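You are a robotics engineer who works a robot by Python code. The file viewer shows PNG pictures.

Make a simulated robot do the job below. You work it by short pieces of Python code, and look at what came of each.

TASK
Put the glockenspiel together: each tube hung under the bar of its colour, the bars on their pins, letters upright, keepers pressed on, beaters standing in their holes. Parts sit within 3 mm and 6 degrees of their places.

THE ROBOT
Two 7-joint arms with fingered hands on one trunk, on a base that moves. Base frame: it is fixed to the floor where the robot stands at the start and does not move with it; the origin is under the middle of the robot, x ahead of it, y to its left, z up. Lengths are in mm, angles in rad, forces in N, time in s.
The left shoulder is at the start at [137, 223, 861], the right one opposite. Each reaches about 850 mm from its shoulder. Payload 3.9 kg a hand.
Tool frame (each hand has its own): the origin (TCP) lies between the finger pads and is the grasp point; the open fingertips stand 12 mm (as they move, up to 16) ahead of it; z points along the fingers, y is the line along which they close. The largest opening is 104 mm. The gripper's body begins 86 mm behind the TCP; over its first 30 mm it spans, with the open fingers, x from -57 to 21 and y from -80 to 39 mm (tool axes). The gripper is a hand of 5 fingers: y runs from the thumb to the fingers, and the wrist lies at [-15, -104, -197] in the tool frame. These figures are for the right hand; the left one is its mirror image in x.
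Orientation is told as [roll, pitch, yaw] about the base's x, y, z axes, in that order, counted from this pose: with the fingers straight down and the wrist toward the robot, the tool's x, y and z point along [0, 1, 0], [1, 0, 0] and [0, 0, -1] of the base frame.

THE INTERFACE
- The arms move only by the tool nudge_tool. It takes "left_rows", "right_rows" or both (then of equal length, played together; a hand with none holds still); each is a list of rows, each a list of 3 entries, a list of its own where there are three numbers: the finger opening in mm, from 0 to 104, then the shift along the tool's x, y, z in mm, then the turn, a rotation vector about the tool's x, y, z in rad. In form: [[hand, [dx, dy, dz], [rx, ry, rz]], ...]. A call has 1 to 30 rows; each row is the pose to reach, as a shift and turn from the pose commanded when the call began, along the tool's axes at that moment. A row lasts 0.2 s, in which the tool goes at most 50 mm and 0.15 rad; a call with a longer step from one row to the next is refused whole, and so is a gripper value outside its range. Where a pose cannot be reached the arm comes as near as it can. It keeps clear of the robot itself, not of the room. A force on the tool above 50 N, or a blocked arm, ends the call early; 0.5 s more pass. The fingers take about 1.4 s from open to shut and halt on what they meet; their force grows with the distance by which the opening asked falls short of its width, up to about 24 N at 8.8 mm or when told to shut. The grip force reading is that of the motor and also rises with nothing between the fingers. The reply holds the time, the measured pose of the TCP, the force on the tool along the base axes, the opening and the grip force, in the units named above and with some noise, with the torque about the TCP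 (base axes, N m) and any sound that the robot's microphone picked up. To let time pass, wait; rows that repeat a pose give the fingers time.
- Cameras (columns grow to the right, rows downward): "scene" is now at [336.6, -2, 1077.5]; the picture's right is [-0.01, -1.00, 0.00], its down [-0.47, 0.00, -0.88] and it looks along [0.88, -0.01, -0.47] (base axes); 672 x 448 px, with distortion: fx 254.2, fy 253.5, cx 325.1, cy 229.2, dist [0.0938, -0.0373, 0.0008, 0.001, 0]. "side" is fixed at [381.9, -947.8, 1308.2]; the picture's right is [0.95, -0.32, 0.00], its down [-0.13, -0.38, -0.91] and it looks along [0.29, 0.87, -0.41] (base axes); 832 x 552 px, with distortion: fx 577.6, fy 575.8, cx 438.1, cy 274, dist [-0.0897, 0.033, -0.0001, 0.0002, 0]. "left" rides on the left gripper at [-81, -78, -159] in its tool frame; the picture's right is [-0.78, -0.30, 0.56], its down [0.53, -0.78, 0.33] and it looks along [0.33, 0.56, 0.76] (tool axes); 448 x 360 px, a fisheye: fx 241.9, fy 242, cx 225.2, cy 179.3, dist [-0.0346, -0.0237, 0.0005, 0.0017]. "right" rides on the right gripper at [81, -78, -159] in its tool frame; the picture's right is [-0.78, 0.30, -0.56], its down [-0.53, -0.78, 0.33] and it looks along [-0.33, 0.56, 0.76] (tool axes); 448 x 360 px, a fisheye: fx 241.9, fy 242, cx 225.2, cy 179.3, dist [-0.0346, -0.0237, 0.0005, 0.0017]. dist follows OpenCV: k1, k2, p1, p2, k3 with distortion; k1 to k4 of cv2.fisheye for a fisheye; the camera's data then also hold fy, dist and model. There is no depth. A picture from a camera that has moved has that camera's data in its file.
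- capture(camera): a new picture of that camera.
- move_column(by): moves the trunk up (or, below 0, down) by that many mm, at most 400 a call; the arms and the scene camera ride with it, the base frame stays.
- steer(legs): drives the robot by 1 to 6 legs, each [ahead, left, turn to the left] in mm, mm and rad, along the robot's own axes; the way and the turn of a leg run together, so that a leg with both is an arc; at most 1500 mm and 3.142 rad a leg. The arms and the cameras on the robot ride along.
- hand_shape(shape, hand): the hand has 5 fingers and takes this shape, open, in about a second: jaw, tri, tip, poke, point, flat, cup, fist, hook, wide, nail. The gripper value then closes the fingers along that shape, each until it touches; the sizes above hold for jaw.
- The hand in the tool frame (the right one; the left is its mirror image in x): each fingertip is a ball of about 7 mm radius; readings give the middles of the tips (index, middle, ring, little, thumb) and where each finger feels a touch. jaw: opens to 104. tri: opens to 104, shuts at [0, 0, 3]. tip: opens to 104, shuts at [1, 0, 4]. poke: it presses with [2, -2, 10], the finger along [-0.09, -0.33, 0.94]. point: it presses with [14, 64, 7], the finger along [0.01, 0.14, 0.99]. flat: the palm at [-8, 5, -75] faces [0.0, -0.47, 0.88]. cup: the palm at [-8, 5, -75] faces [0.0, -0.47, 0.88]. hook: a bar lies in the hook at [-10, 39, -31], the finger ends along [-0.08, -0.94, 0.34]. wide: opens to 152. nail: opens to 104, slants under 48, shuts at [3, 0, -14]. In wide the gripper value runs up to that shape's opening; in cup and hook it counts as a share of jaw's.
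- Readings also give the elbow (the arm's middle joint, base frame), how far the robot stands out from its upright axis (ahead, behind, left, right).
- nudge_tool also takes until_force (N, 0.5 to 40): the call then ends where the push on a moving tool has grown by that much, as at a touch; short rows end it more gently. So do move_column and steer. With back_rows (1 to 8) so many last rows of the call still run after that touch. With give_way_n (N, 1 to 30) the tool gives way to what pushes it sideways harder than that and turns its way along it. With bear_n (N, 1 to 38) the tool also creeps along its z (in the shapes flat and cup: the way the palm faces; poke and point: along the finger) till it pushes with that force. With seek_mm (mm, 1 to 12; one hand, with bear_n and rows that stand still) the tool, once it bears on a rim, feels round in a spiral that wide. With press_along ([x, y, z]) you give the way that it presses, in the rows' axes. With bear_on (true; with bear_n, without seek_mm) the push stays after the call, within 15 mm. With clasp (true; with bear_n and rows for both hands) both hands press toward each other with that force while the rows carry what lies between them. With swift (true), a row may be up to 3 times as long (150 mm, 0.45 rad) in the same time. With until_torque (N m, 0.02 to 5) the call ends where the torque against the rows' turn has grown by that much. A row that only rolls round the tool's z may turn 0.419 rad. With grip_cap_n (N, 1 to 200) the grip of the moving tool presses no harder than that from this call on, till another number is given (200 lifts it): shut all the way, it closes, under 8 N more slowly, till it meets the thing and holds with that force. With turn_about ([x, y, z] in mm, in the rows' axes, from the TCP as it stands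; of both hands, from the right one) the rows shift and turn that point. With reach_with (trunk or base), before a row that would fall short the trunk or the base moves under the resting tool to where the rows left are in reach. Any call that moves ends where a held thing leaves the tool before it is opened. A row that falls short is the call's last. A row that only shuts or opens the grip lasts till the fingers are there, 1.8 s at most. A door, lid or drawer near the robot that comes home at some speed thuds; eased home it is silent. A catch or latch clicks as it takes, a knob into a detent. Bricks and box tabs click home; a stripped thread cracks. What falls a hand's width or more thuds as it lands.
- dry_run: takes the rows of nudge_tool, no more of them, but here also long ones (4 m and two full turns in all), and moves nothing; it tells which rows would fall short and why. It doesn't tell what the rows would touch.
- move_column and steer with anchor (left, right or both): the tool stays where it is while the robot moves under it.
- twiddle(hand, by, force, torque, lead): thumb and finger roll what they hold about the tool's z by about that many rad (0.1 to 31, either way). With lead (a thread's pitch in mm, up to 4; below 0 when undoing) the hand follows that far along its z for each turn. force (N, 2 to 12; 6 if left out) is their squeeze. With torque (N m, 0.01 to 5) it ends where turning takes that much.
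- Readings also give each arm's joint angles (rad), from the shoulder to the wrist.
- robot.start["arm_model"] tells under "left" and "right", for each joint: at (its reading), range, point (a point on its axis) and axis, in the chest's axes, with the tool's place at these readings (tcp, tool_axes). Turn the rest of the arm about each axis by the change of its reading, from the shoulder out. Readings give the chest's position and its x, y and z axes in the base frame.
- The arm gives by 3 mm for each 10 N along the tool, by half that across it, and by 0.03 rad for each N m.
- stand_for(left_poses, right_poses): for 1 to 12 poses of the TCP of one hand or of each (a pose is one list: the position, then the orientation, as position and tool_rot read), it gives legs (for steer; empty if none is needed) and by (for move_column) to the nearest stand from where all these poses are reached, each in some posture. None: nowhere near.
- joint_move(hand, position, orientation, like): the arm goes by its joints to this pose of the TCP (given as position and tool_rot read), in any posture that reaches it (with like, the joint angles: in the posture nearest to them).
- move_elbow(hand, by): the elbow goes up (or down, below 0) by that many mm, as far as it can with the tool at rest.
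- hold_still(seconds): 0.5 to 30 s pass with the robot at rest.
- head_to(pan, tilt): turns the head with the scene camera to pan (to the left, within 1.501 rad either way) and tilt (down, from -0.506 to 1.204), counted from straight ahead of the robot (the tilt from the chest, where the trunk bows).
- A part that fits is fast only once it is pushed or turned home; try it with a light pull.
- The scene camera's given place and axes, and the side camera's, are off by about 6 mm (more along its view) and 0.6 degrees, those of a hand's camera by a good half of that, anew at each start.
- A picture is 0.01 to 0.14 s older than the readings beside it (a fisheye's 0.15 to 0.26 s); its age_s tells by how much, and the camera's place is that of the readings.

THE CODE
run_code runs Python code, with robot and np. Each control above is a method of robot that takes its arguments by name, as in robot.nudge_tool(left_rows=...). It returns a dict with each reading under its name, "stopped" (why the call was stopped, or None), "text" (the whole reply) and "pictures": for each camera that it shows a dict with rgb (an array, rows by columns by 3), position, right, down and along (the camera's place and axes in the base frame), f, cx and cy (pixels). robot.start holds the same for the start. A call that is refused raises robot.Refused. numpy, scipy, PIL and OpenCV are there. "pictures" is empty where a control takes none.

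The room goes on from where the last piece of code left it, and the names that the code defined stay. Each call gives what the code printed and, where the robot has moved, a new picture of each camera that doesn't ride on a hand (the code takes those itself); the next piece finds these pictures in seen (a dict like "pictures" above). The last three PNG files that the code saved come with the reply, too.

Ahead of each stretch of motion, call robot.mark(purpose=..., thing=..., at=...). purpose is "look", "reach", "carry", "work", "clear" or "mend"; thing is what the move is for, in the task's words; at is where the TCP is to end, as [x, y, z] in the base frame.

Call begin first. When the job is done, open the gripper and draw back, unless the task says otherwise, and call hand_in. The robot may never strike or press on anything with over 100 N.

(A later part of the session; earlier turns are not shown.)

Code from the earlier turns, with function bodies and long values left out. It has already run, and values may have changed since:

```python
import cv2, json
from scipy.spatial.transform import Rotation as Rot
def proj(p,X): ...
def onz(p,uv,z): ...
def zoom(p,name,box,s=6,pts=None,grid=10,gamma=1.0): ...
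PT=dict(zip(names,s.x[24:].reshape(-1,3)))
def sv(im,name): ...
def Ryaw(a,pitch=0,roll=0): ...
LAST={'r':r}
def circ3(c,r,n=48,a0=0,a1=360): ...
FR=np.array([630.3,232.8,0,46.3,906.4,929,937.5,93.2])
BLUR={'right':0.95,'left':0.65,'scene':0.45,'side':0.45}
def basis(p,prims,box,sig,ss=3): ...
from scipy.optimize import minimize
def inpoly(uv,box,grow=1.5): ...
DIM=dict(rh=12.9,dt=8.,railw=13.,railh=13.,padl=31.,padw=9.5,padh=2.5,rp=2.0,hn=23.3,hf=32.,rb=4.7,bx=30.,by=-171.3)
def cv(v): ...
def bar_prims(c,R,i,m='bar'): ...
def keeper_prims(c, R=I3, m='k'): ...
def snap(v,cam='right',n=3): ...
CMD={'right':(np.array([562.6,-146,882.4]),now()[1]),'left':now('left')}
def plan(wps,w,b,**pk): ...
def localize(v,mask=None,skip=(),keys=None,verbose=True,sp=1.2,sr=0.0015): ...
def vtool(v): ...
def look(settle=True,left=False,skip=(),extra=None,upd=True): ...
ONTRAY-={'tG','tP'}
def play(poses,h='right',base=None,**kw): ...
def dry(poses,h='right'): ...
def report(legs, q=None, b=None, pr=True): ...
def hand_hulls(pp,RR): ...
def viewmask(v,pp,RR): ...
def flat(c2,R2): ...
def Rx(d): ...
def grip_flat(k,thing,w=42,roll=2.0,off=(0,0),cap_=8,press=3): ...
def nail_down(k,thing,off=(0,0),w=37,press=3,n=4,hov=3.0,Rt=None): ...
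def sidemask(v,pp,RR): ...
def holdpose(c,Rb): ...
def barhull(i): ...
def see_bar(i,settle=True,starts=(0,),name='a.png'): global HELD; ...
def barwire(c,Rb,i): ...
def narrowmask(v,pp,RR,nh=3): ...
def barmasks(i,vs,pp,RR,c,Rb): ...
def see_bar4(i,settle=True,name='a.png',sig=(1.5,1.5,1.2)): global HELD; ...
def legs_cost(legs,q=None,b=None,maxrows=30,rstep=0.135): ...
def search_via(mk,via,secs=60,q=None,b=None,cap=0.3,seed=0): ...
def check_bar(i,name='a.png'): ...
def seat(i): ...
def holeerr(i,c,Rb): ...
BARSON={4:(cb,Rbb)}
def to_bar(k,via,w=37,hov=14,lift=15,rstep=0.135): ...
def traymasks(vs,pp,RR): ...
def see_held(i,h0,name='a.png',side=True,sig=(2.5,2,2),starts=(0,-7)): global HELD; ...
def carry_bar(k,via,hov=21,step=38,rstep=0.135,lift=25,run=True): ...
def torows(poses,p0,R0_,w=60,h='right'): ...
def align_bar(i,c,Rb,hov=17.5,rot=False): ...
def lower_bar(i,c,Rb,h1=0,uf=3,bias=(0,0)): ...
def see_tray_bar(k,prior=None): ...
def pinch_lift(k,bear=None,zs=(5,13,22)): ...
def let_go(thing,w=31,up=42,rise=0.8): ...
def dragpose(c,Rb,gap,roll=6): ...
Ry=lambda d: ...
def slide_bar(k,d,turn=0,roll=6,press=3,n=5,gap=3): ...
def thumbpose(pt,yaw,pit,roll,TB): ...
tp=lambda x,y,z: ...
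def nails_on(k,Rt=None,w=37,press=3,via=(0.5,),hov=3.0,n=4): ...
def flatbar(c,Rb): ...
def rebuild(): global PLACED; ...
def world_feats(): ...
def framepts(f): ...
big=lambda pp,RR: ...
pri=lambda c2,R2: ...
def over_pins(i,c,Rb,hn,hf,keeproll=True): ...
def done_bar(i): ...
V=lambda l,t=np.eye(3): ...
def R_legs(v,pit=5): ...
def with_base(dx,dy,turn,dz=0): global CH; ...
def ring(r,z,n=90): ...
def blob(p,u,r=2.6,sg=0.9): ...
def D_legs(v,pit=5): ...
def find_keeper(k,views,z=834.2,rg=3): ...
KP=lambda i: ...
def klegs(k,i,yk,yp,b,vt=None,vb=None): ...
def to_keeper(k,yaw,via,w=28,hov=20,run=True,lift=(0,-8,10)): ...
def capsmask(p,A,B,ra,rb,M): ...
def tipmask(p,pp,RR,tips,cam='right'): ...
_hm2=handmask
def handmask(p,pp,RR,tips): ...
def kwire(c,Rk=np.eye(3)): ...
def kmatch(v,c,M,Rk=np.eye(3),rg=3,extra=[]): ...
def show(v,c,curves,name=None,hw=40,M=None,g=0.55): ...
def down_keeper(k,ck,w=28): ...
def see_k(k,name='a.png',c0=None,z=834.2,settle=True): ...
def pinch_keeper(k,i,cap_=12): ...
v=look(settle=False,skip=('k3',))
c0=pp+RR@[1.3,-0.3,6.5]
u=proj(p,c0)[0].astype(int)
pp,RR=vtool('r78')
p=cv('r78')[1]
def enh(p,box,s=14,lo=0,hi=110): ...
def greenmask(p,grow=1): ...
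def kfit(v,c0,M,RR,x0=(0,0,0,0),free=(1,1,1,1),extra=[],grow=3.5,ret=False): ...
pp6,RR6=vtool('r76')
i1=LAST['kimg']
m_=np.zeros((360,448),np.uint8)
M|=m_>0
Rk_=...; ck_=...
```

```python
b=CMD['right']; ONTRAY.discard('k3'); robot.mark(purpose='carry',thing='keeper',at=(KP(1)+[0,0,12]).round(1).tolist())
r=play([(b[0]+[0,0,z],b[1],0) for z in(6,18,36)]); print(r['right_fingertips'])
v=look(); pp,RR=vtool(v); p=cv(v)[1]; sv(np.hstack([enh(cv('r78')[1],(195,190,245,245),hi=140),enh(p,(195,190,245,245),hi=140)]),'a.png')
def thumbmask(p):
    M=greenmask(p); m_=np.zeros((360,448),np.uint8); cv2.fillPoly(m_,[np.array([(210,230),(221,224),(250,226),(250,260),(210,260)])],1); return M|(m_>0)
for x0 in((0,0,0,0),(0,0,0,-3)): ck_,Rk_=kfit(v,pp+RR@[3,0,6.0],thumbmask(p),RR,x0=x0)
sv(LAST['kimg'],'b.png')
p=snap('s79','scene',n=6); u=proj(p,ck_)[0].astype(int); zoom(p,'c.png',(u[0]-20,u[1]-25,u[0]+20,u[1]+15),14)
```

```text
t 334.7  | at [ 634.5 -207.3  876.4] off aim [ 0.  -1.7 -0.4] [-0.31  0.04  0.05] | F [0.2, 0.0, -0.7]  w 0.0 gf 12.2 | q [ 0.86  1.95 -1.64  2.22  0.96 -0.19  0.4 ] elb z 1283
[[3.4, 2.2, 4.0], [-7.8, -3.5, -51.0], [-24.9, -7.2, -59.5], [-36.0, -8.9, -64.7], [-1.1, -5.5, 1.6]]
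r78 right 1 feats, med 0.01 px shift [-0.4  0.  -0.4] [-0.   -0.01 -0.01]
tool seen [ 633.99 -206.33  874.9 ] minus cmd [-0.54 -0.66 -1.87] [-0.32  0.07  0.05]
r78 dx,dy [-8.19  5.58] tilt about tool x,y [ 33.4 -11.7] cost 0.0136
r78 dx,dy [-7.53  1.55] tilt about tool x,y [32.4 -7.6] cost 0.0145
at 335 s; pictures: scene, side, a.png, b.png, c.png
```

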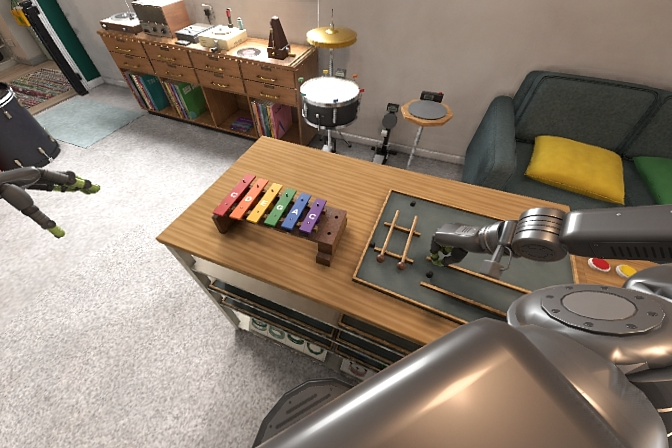

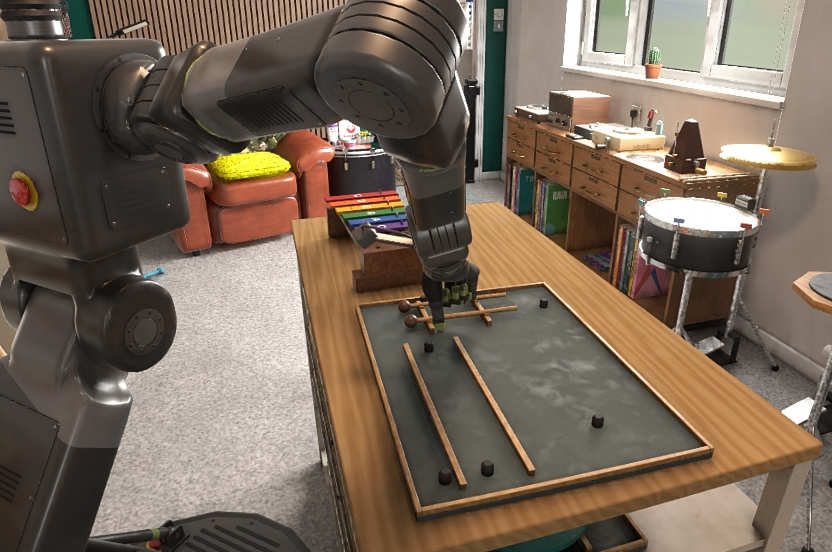

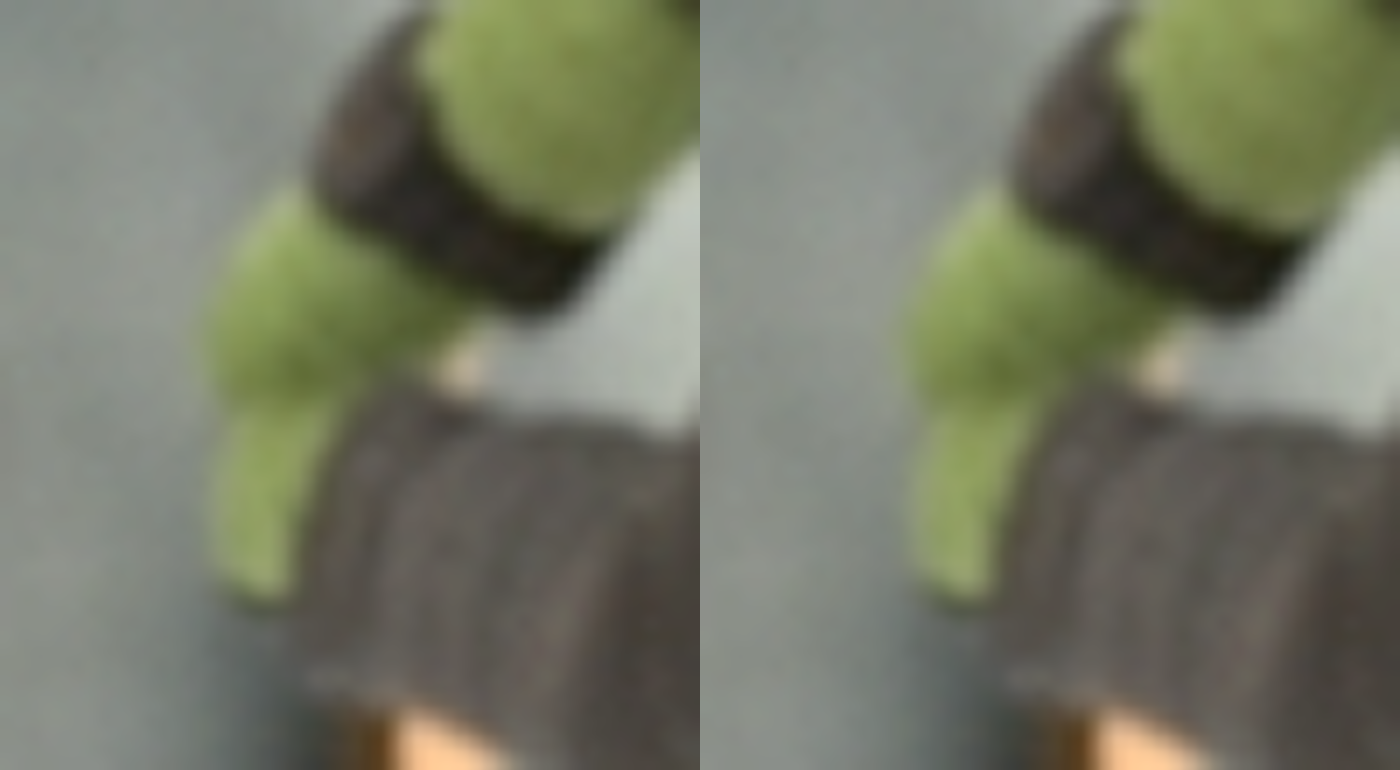

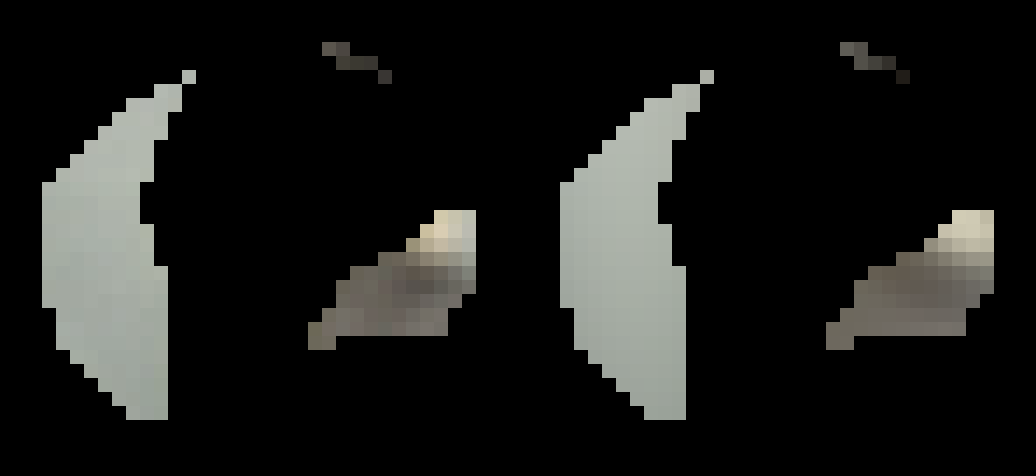

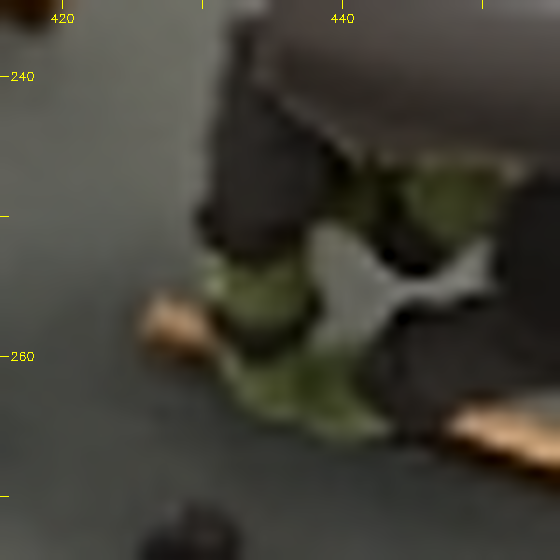

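```python
p=cv(v)[1]; zoom(p,'a.png',(140,160,270,280),7)
p=snap('d79','side',n=8); localize('d79',viewmask('d79',pp,RR)); p=cv('d79')[1]; sv(enh(p,(409,327,449,367),s=16,hi=140),'b.png')
PT['k3']=onz(p,(429,347.3),834.2)[0]; localize('s79',viewmask('s79',pp,RR)); find_keeper('k3',['d79','s79',v],rg=4)
```

```text
d79 side 11 feats, med 0.15 px shift [ 0.1 -0.2 -0.2] [0.03 0.   0.02]
s79 no features
  k3 d79 [-0.7  -1.06] 0.087 [ 617.  -204.1  834.2]
  k3 s79 [-4.4   1.41] 0.105 [ 609.  -197.6  834.2]
  k3 r78 [ 0.36 -5.78] 0.066 [ 617.9 -202.   834.2]
  k3 tri [ 617.3 -199.9  829.5] was [ 617.1 -207.5  834.2]
at 335 s; pictures: a.png, b.png
```

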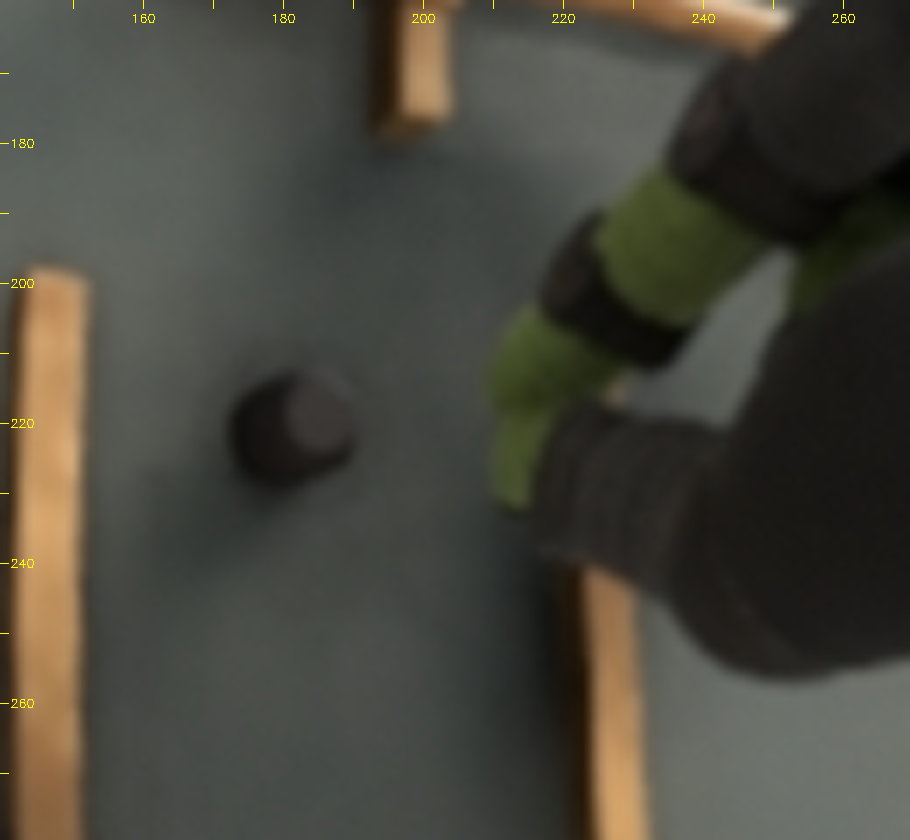

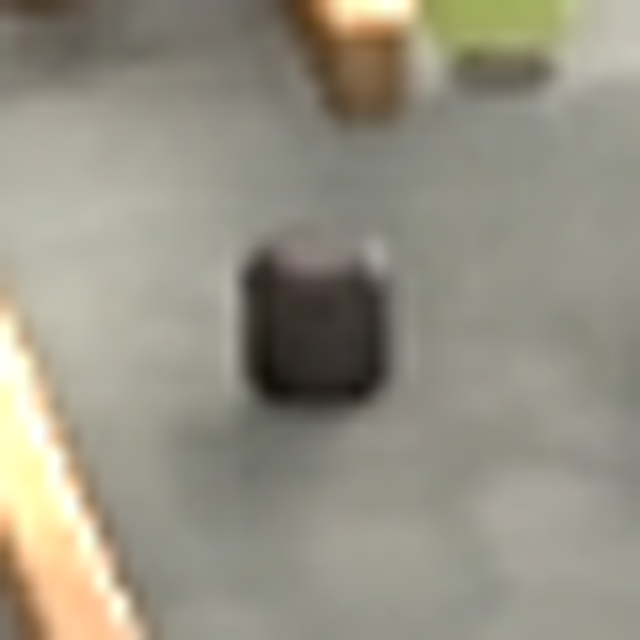

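```python
PT['k3']=np.array([617.4,-202.8,834.2]); ONTRAY.add('k3')
def tipmask(p,pp,RR,tips,cam='right'):
    H,W=p['rgb'].shape[:2]; M=np.zeros((H,W),bool); T=np.array(tips,float); Th=T[4]; w=lambda x:pp+RR@np.array(x,float)
    for I in T[:2]:
        if I[2]>-20: capsmask(p,w(I),w(I+[0,14,-14]),7.5,8.5,M); capsmask(p,w(I+[0,14,-14]),w([I[0]+2,48,-45]),8.5,11,M)
    capsmask(p,w(Th),w(Th+[-1,-12,-18]),8.8,10.5,M); capsmask(p,w(Th+[-1,-12,-18]),w([-2,-42,-50]),10.5,13,M)
    if cam=='right':
        m=np.zeros((H,W),np.uint8); cv2.fillPoly(m,[np.array([(238,272),(236,236),(244,205),(249,160),(280,130),(448,120),(448,360),(300,360)])],1); M|=m>0
    else:
        for hull in hand_hulls(pp,RR)[2:]: M|=inpoly(np.clip(proj(p,hull),-3000,3000),np.array([0,0,W,H]),1)
    return M
def handmask(p,pp,RR,tips): return tipmask(p,pp,RR,tips) if LAST['r']['right_shape'] in('tip','tri') else _hm2(p,pp,RR,tips)
TIP=np.array([-0.2,0.8,3.7])
robot.mark(purpose='mend',thing='keeper',at=(PT['k3']+[0,0,5]).round(1).tolist())
r=robot.hand_shape(shape='tri',hand='right'); LAST['r']=r
b=CMD['right']; Rt=b[1]; a_=PT['k3']+[0,0,1.7+18]-Rt@TIP
r=play([(b[0]+(a_-b[0])*[t,t,u],Rt,25) for t,u in((0.2,0),(0.5,0.05),(0.8,0.3),(1,0.7),(1,1),(1,1))]); print(r['right_fingertips'])
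ck=see_k('k3')
```

```text
t 338.0  | at [ 617.3 -205.2  857.7] off aim [ 0.4 -1.8  0.1] [ 0.09  0.09 -0.08] | F [0.9, -0.5, -0.6]  w 26.7 gf 0.1 | q [ 1.06  1.93 -1.86  2.24  0.74 -0.23  0.54] elb z 1260
[[7.5, 19.2, 3.1], [-8.8, 18.1, 2.5], [-25.5, -7.4, -55.2], [-36.0, -7.2, -62.0], [-0.5, -18.5, 1.9]]
r79 right 1 feats, med 0.02 px shift [-0.9  0.3 -0.3] [ 0.01 -0.02 -0.02]
tool seen [ 615.58 -205.09  857.28] minus cmd [-1.25 -1.67 -0.32] [ 0.09  0.1  -0.05]
keeper [ 615.7 -203.1  834.2] cost 0.081 in tool [ 0.86  1.68 23.08]
at 338 s; pictures: scene, side, a.png
```

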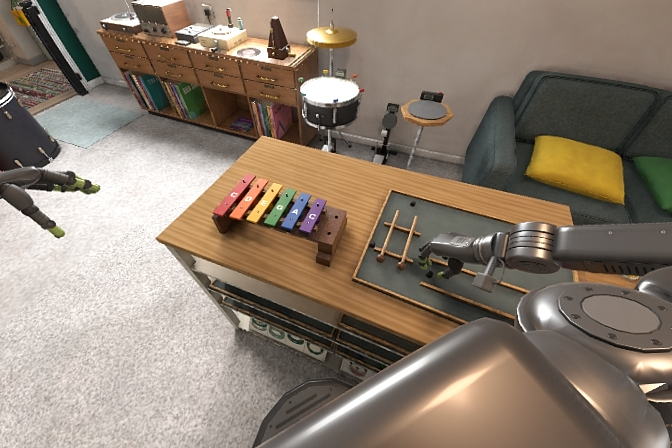

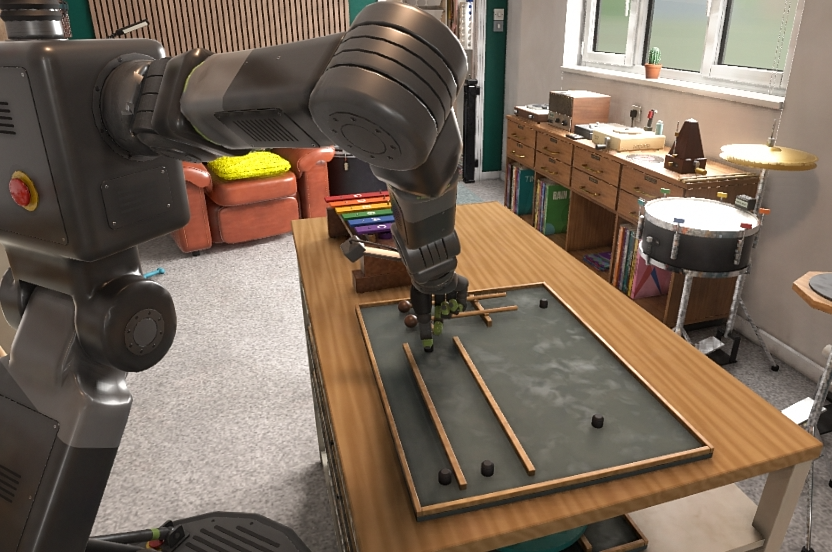

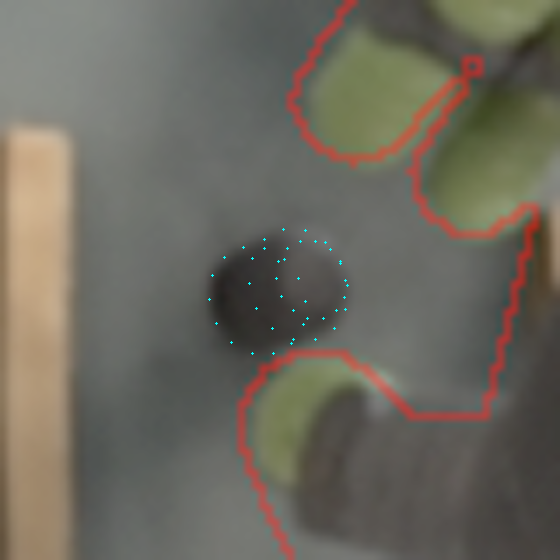

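```python
TIP=np.array([-0.5,0.8,3.2])
def down_keeper(k,ck,w=25,zt=839.0):
    b=CMD['right']; Rt=b[1]; a=ck-Rt@TIP; a[2]=zt; H=b[0][2]-a[2]
    return play([(a+[0,0,H*t],Rt,w) for t in(0.75,0.35,0.12,0)],until_force=2)
r=down_keeper('k3',ck,zt=839.3)
b=CMD['right']; r=play([(b[0]+[0,0,0.4],b[1],0)]*3,grip_cap_n=6); print(r['right_fingertips'])
v=look(skip=('k3',)); pp,RR=vtool(v); c0=pp+RR@[-0.5,0.8,5.3]; sv(np.hstack([show(v,c0,kwire(c0),hw=25),cv2.resize(enh(cv(v)[1],(198,188,248,238),hi=140),(560,560))]),'a.png')
```

```text
t 340.3 STOP stopped in row 4 (right hand): the force on the tool changed by as much as was asked; the commanded pose now l | at [ 616.5 -203.4  839.9] off aim [1.6 0.2 0.6] [ 0.02 -0.07  0.01] | F [0.2, 0.4, 0.4]  w 24.0 gf 0.0 | q [ 1.17  1.89 -1.99  2.2   0.63 -0.24  0.62] elb z 1245
    ['right_touch: [-, -, -, -, [4.5, -23.4, 12.0]]']
t 342.0  | at [ 616.1 -203.2  840.2] off aim [-0.4  0.2 -0.2] [-0.02  0.01 -0.02] | F [-0.3, -1.0, 2.2] [0.06, -0.42, 1.94] w 4.6 gf 5.8 | q [ 1.17  1.89 -2.    2.21  0.63 -0.24  0.62] elb z 1245
    ['right_touch: [[5.0, 6.8, 5.7], [-5.6, 4.4, 2.2], -, -, [1.1, -8.6, 5.6]]']
[[8.7, 7.9, 3.9], [-8.5, 8.9, 4.0], [-24.9, -6.6, -61.0], [-35.8, -6.7, -67.2], [0.4, -11.7, 2.9]]
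r80 right 1 feats, med 0.03 px shift [-1.5  0.7 -0.2] [ 0.03 -0.02 -0.03]
tool seen [ 614.68 -201.64  839.16] minus cmd [-1.79  1.77 -1.17] [-0.    0.02  0.04]
at 343 s; pictures: scene, side, a.png
```

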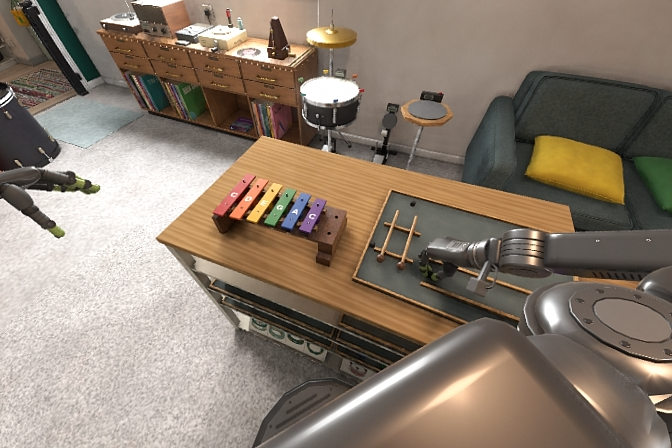

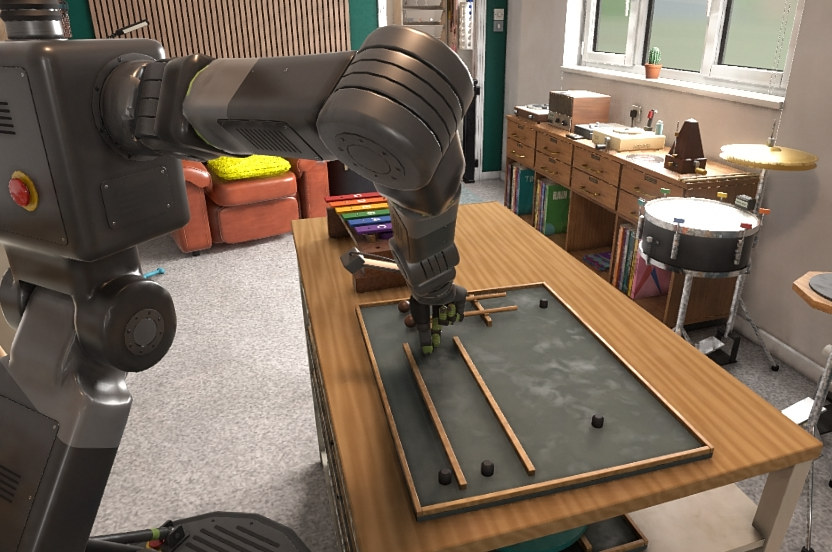

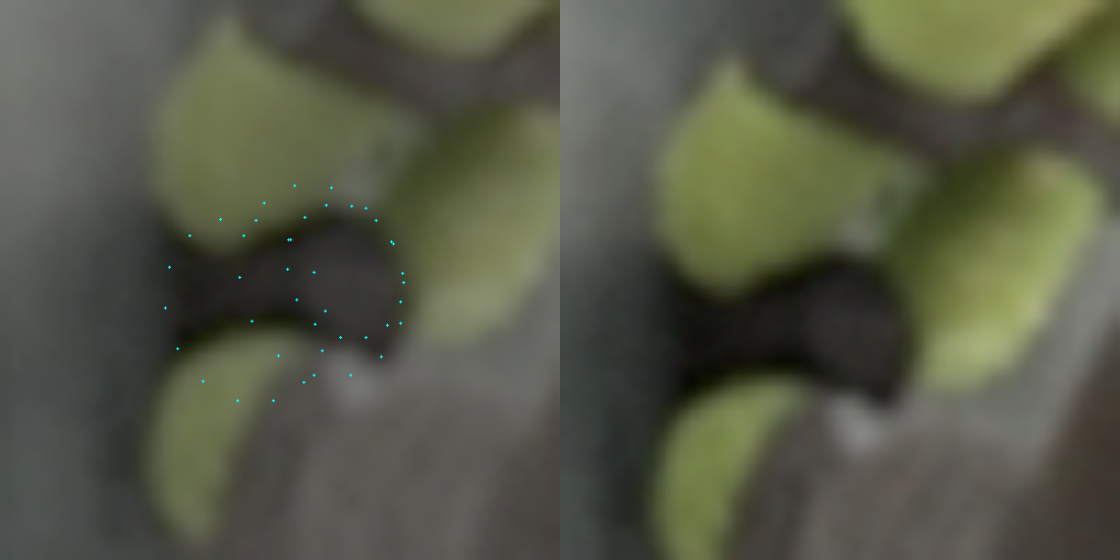

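```python
b=CMD['right']; ONTRAY.discard('k3'); robot.mark(purpose='carry',thing='keeper',at=(KP(1)+[0,0,12]).round(1).tolist())
r=play([(b[0]+[0,0,z],b[1],0) for z in(6,18,36)]); print(r['right_fingertips'])
v=look(); pp,RR=vtool(v); c0=pp+RR@[0,0.4,5.3]; sv(np.hstack([show(v,c0,kwire(c0),hw=25),cv2.resize(enh(cv(v)[1],(198,188,248,238),hi=140),(560,560))]),'a.png')
M=thumbmask(cv(v)[1]); M=greenmask(cv(v)[1],0); m_=np.zeros((360,448),np.uint8); cv2.fillPoly(m_,[np.array([(208,228),(221,222),(250,226),(250,260),(208,260)])],1); M|=m_>0
kfit(v,c0,M,RR,free=(1,1,0,0)); sv(LAST['kimg'],'b.png')
```

```text
t 343.7  | at [ 616.  -202.7  876.9] off aim [ 1.3 -1.1  1.8] [-0.11  0.03  0.04] | F [-0.2, -0.3, -0.8]  w 4.6 gf 5.5 | q [ 0.97  1.96 -1.73  2.28  0.83 -0.24  0.5 ] elb z 1276
    ['right_touch: [[5.6, 6.6, 4.6], [-6.2, 5.3, 2.8], -, -, [1.3, -6.8, 2.2]]']
[[8.4, 8.3, 5.4], [-8.4, 9.8, 3.8], [-24.2, -6.1, -65.2], [-36.6, -5.9, -70.4], [0.4, -11.7, 2.9]]
r81 right 2 feats, med 0.18 px shift [1.2 1.2 0.3] [0.01 0.01 0.01]
tool seen [ 617.09 -200.94  876.18] minus cmd [2.41 0.7  1.02] [-0.1   0.05  0.02]
r81 dx,dy [-1.77 -0.18] tilt about tool x,y [0. 0.] cost 0.0078
at 344 s; pictures: scene, side, a.png, b.png
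```

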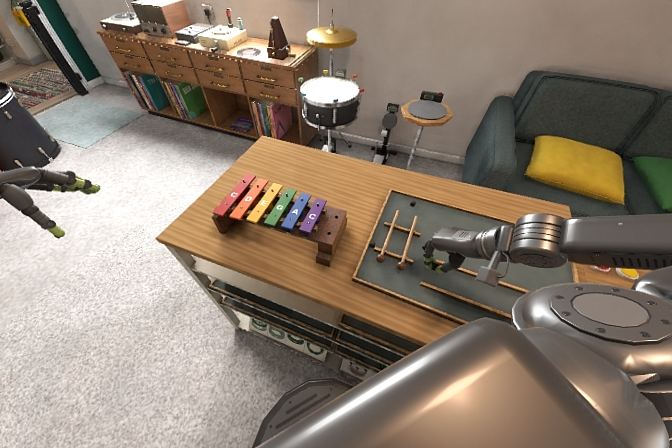

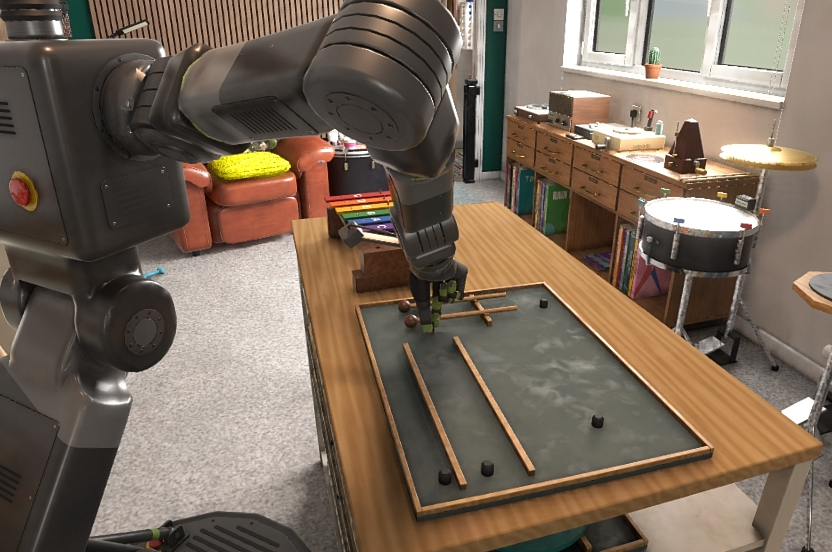

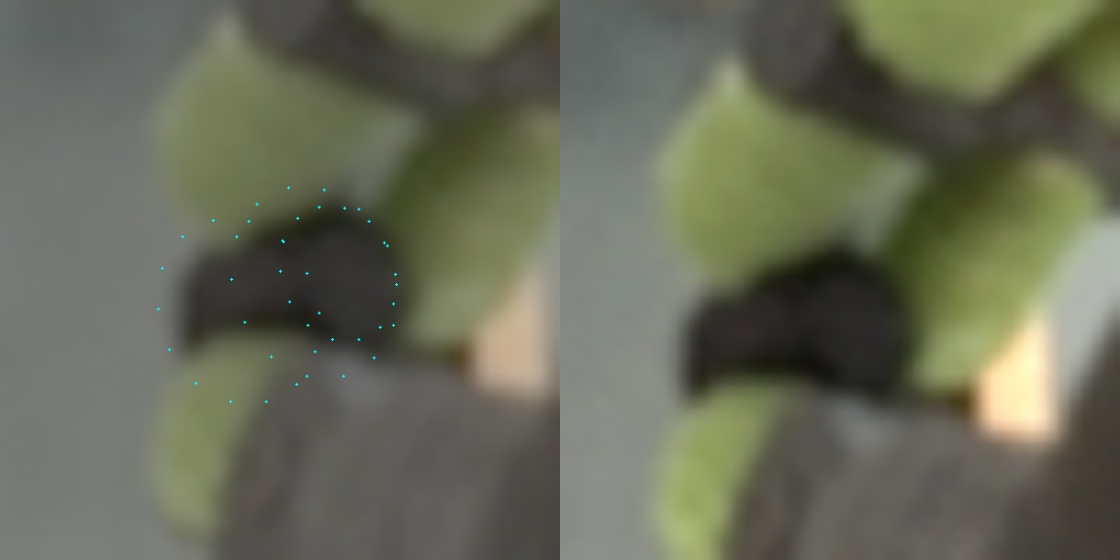

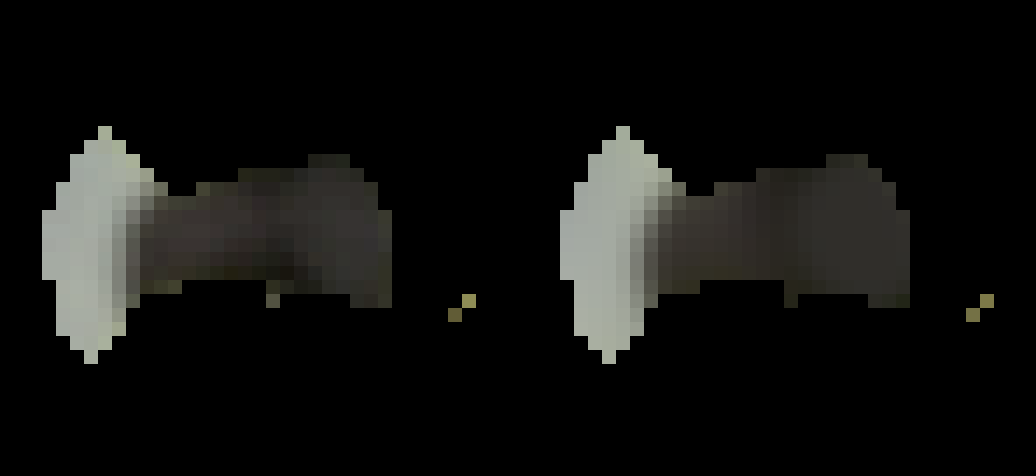

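```python
HK=np.array([-1.0,0.6,12.0])   # middle of the keeper's underside in the tool
PINTOP=lambda i:PT['f%d'%i]*[1,1,0]+[0.3,-0.3,FR[4]+DIM['hf']]
def carry_keeper(i,yaw,via,hov=15,run=True):
    b=CMD['right']; Rt=Ryaw(yaw); a=PINTOP(i)+[0,0,hov]-Rt@HK
    wps=[(b[0]+[0,0,12],b[1])]+V(via)+[(a+[0,-25,18],Rt),(a+[0,0,10],Rt),(a,Rt)]; report([('carry',wps)]); ps=plan(wps,0,b,blend=30,rstep=0.135); d=dry(ps); print(len(ps),d)
    if not run: return
    assert d.startswith('every') and len(ps)<=30; robot.mark(purpose='carry',thing='keeper',at=(a-[0,0,hov+10]).round(1).tolist()); return play(ps)
khull=lambda pp,RR:[np.vstack([pp+(circ3([HK[0],HK[1],z],8.5,10))@RR.T for z in(-2,12.5)])]
def pinprims(X,i):
    return [dict(k='cyl',m='pin',o=np.r_[X[:2],0],ro=2.3,z0=915,z1=X[2]-2.3),dict(k='sph',m='tip',o=X-[0,0,2.3],r=2.3)]+bar_prims(*flatbar(*BARSON[i-1]),i-1)
def pinwire(X): return [circ3(X-[0,0,z],r_,8) for z,r_ in((0,0.3),(2.3,2.3),(X[2]-924.7,2.3))]
def see_pin(i,settle=True):
    v=look(settle=settle,left=True,extra=khull); pp,RR=vtool(v); X=PINTOP(i); kb=pp+RR@HK; print('keeper bottom minus pin top',(kb-X).round(2))
    cur=pinwire(X)+kwire(kb-RR[:,2]*6.75,RR@np.diag([1,-1,-1.]))
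    sv(np.hstack([show(v,X,cur,hw=30,g=0.8),show(v,X,[],hw=30,g=0.8),show(LAST['vl'],X+[0,0,8],cur,hw=20,g=0.8)]),'a.png'); return kb-X
r=carry_keeper(1,45,[(655,-110,935,58),(680,60,978,50)]); e=see_pin(1)
```

```text
carry    rows 17 err 0.1 margin 0.21 (j4) maxstep 0.21 elbow z 1143..1279 end 1150 q [ 1.38  0.19 -1.31  0.92  0.82 -1.15  0.81]
17 every row is in reach
t 348.1  | at [677.  357.8 962.1] off aim [1.2 1.3 0.1] [ 0.    0.17 -0.11] | F [0.5, 0.1, -0.1]  w 4.8 gf 6.5 | q [ 1.37  0.19 -1.3   0.92  0.82 -1.14  0.81] elb z 1153
    ['right_touch: [[5.0, 4.9, 4.1], [-6.5, 6.3, 3.3], -, -, [0.6, -5.8, 2.1]]']
r82 right 7 feats, med 0.10 px shift [-0.4  0.2  1.3] [ 0.03 -0.05 -0.07]
tool seen [676.82 358.23 961.98] minus cmd [1.08 1.71 0.01] [0.09 0.19 0.11]
l82 left 20 feats, med 0.18 px shift [-0.1 -0.5  0.3] [ 0.05 -0.09  0.02]
keeper bottom minus pin top [ 1.04  1.73 15.01]
at 349 s; pictures: scene, side, a.png
```

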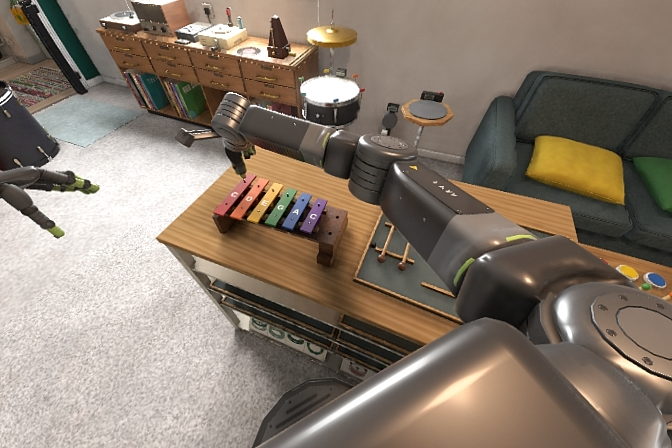

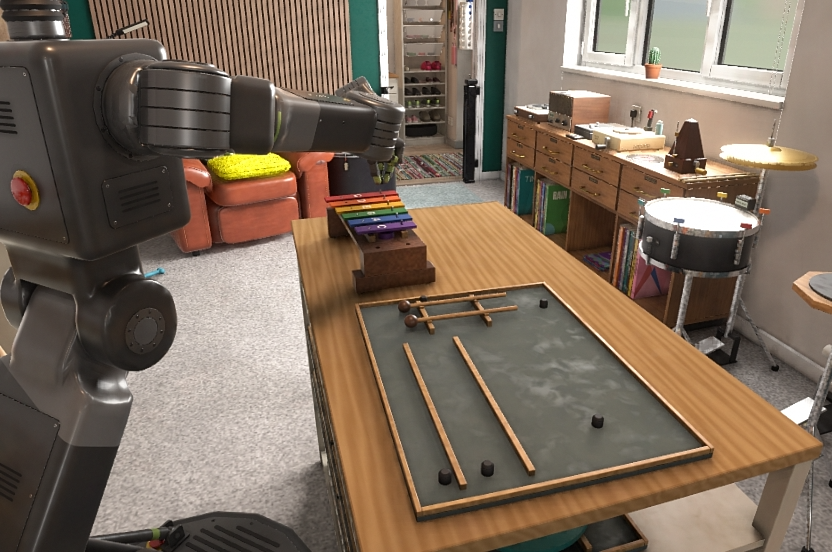

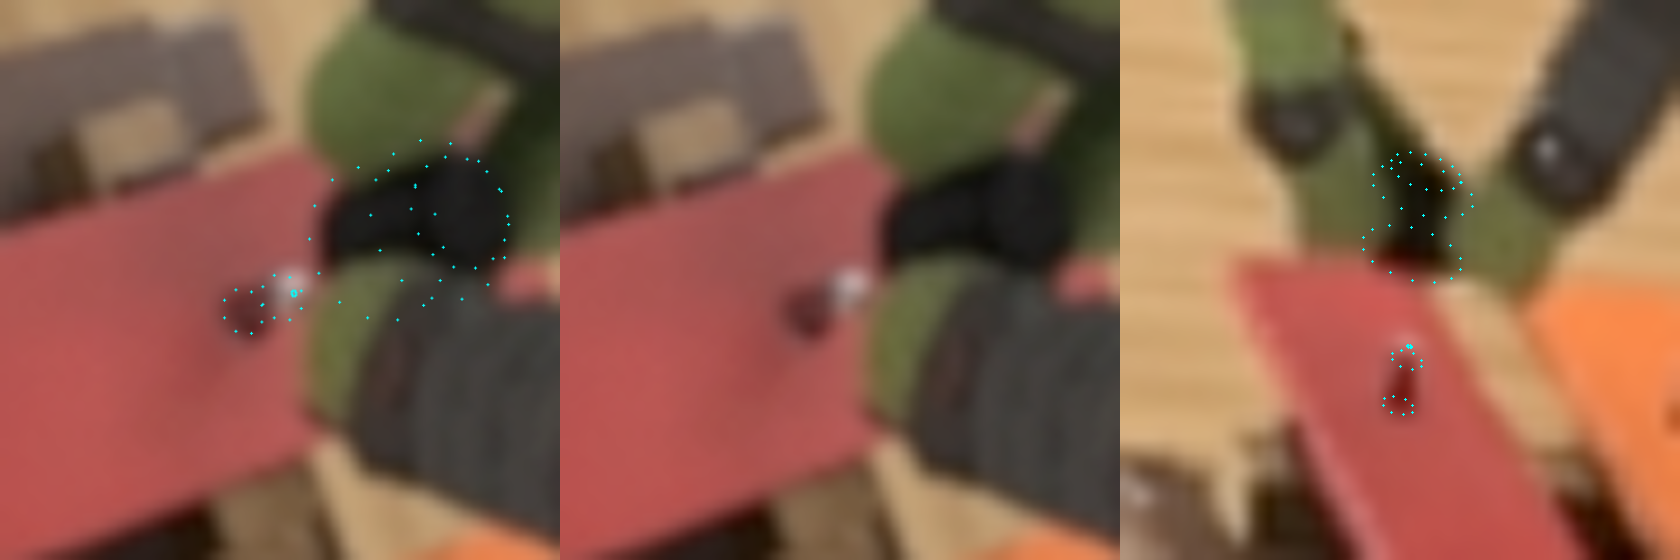

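```python
b=CMD['right']; a_=b[0]-[e[0],e[1],0]
play([(a_-[0,0,z],b[1],0) for z in(4,9,11.5)]); e=see_pin(1)
```

```text
t 350.5  | at [675.2 352.3 949.4] off aim [-0.6 -4.2 -1.1] [ 0.04 -0.01 -0.12] | F [-0.3, 0.5, -0.8]  w 6.0 gf 6.2 | q [ 1.35  0.21 -1.33  0.95  0.81 -1.13  0.84] elb z 1148
    ['right_touch: [[4.9, 5.0, 4.1], [-5.8, 5.1, 3.8], -, -, [1.3, -6.3, 3.2]]']
r83 right 5 feats, med 0.12 px shift [-0.6 -0.5 -0.4] [ 0.07 -0.11 -0.31]
tool seen [675.4  354.36 950.17] minus cmd [-0.38 -2.14 -0.31] [-0.26 -0.09  0.13]
l83 left 19 feats, med 0.16 px shift [ 0.7 -0.7 -0.1] [ 0.02 -0.04  0.03]
keeper bottom minus pin top [-0.36 -2.19  3.2 ]
at 351 s; pictures: scene, side, a.png
```

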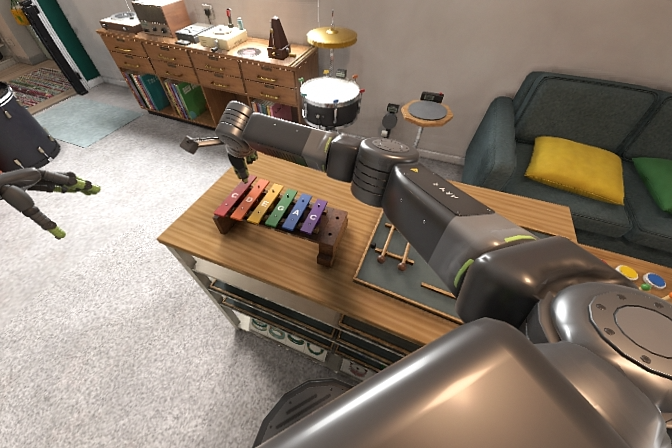

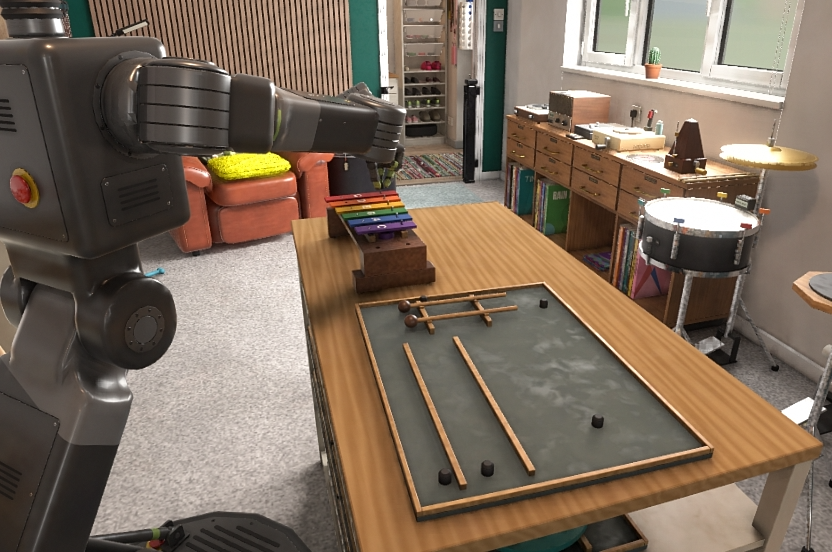

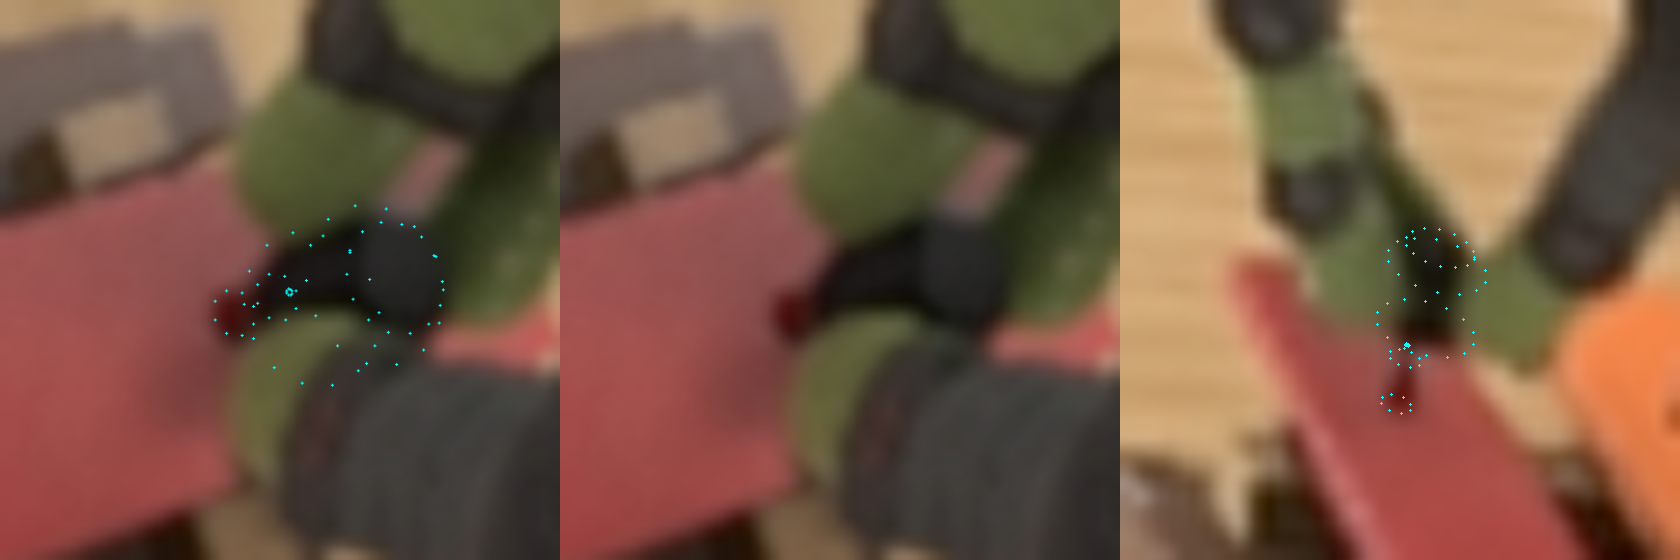

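```python
b=CMD['right']; a_=b[0]-np.array([e[0],e[1],0])*0.7
play([(a_-[0,0,1.2],b[1],0)]); e=see_pin(1)
```

```text
t 351.6  | at [675.1 355.2 949.2] off aim [-0.5 -0.7  0.2] [ 0.21  0.06 -0.29] | F [0.4, -1.0, 1.1]  w 5.2 gf 5.8 | q [ 1.35  0.2  -1.33  0.94  0.81 -1.12  0.84] elb z 1149
    ['right_touch: [[6.2, 5.7, 4.4], [-7.3, 5.1, 3.2], -, -, [0.8, -5.7, 2.2]]']
r84 right 6 feats, med 0.10 px shift [ 0.6 -0.6  0.9] [ 0.11 -0.08 -0.14]
tool seen [674.78 355.61 949.81] minus cmd [-0.87 -0.29  0.84] [ 0.23  0.06 -0.11]
l84 left 19 feats, med 0.19 px shift [ 0.5 -0.9 -0.2] [ 0.04 -0.06  0.02]
keeper bottom minus pin top [-1.   -0.9   2.84]
at 352 s; pictures: scene, side, a.png
```

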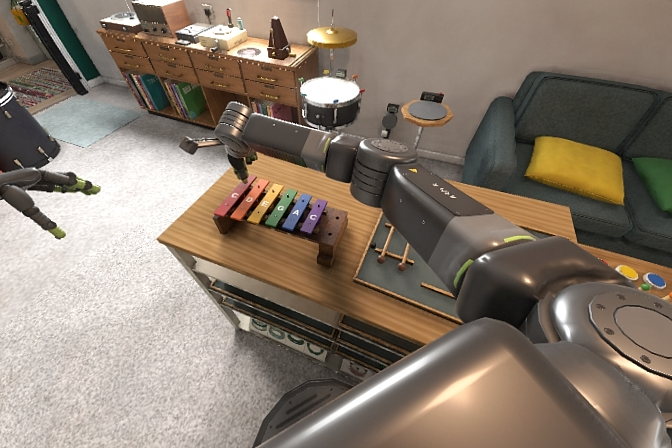

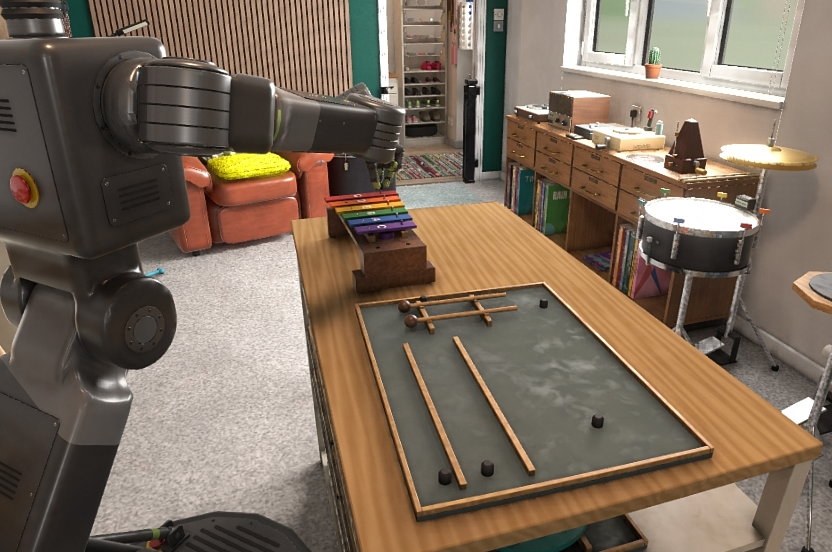

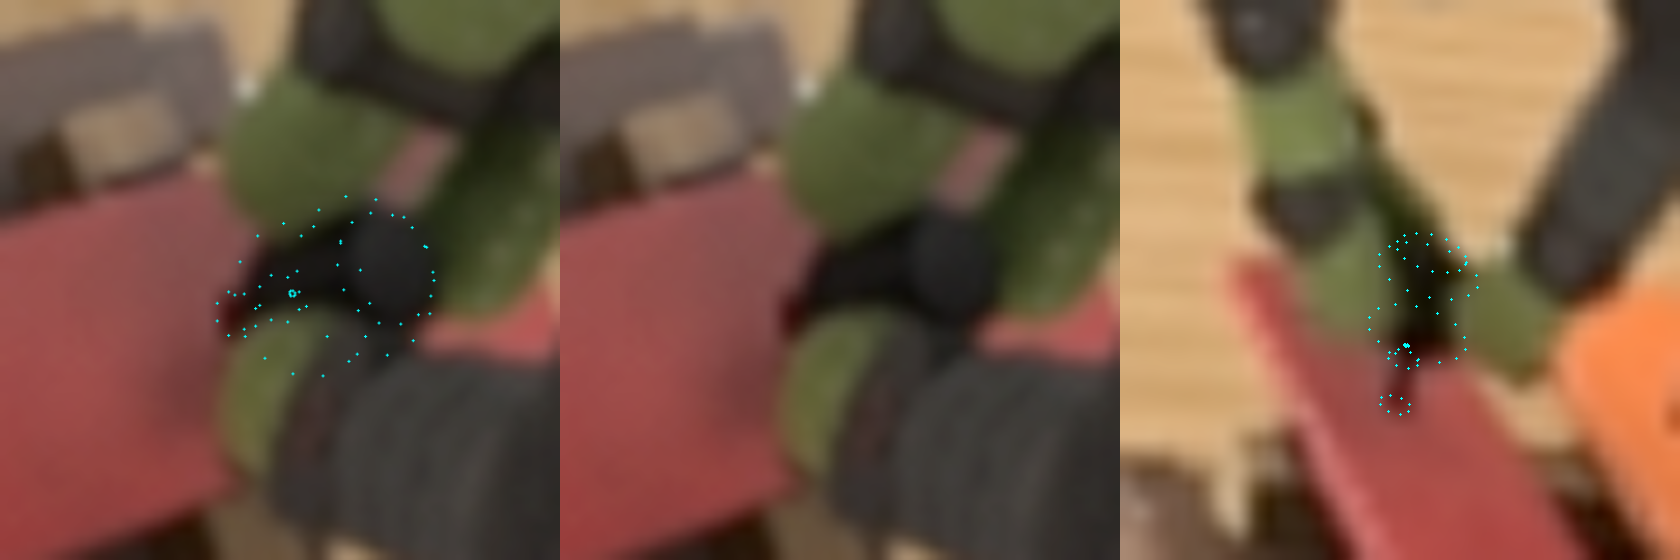

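```python
b=CMD['right']; a_=b[0]-np.array([e[0],e[1],0])*0.95
r=play([(a_-[0,0,z],b[1],0) for z in(0.5,2,4,6,8,10,12,14)],until_force=3); print(r.get('sound'),[k for k in r if 'sound' in k]); e=see_pin(1)
```

```text
t 353.6 STOP stopped in row 5 (right hand): the force on the tool changed by as much as was asked; the commanded pose now l | at [676.2 356.1 946.9] off aim [ 0.5 -0.4 11.1] [-0.02 -0.01 -0.15] | F [0.0, 0.3, 1.7]  w 5.1 gf 5.1 | q [ 1.35  0.2  -1.33  0.92  0.81 -1.12  0.83] elb z 1151
    ['right_touch: [[5.4, 5.3, 4.5], [-6.3, 4.4, 3.4], -, -, [0.0, -5.9, 3.4]]']
None []
r85 right 6 feats, med 0.10 px shift [ 0.2 -0.4  0.3] [ 0.1  -0.1  -0.09]
tool seen [675.37 356.4  947.43] minus cmd [-0.82  0.31  0.49] [0.04 0.03 0.16]
l85 left 19 feats, med 0.18 px shift [ 0.9 -1.1 -0.4] [ 0.03 -0.04  0.03]
keeper bottom minus pin top [-0.41 -0.09  0.46]
at 354 s; pictures: scene, side, a.png
```

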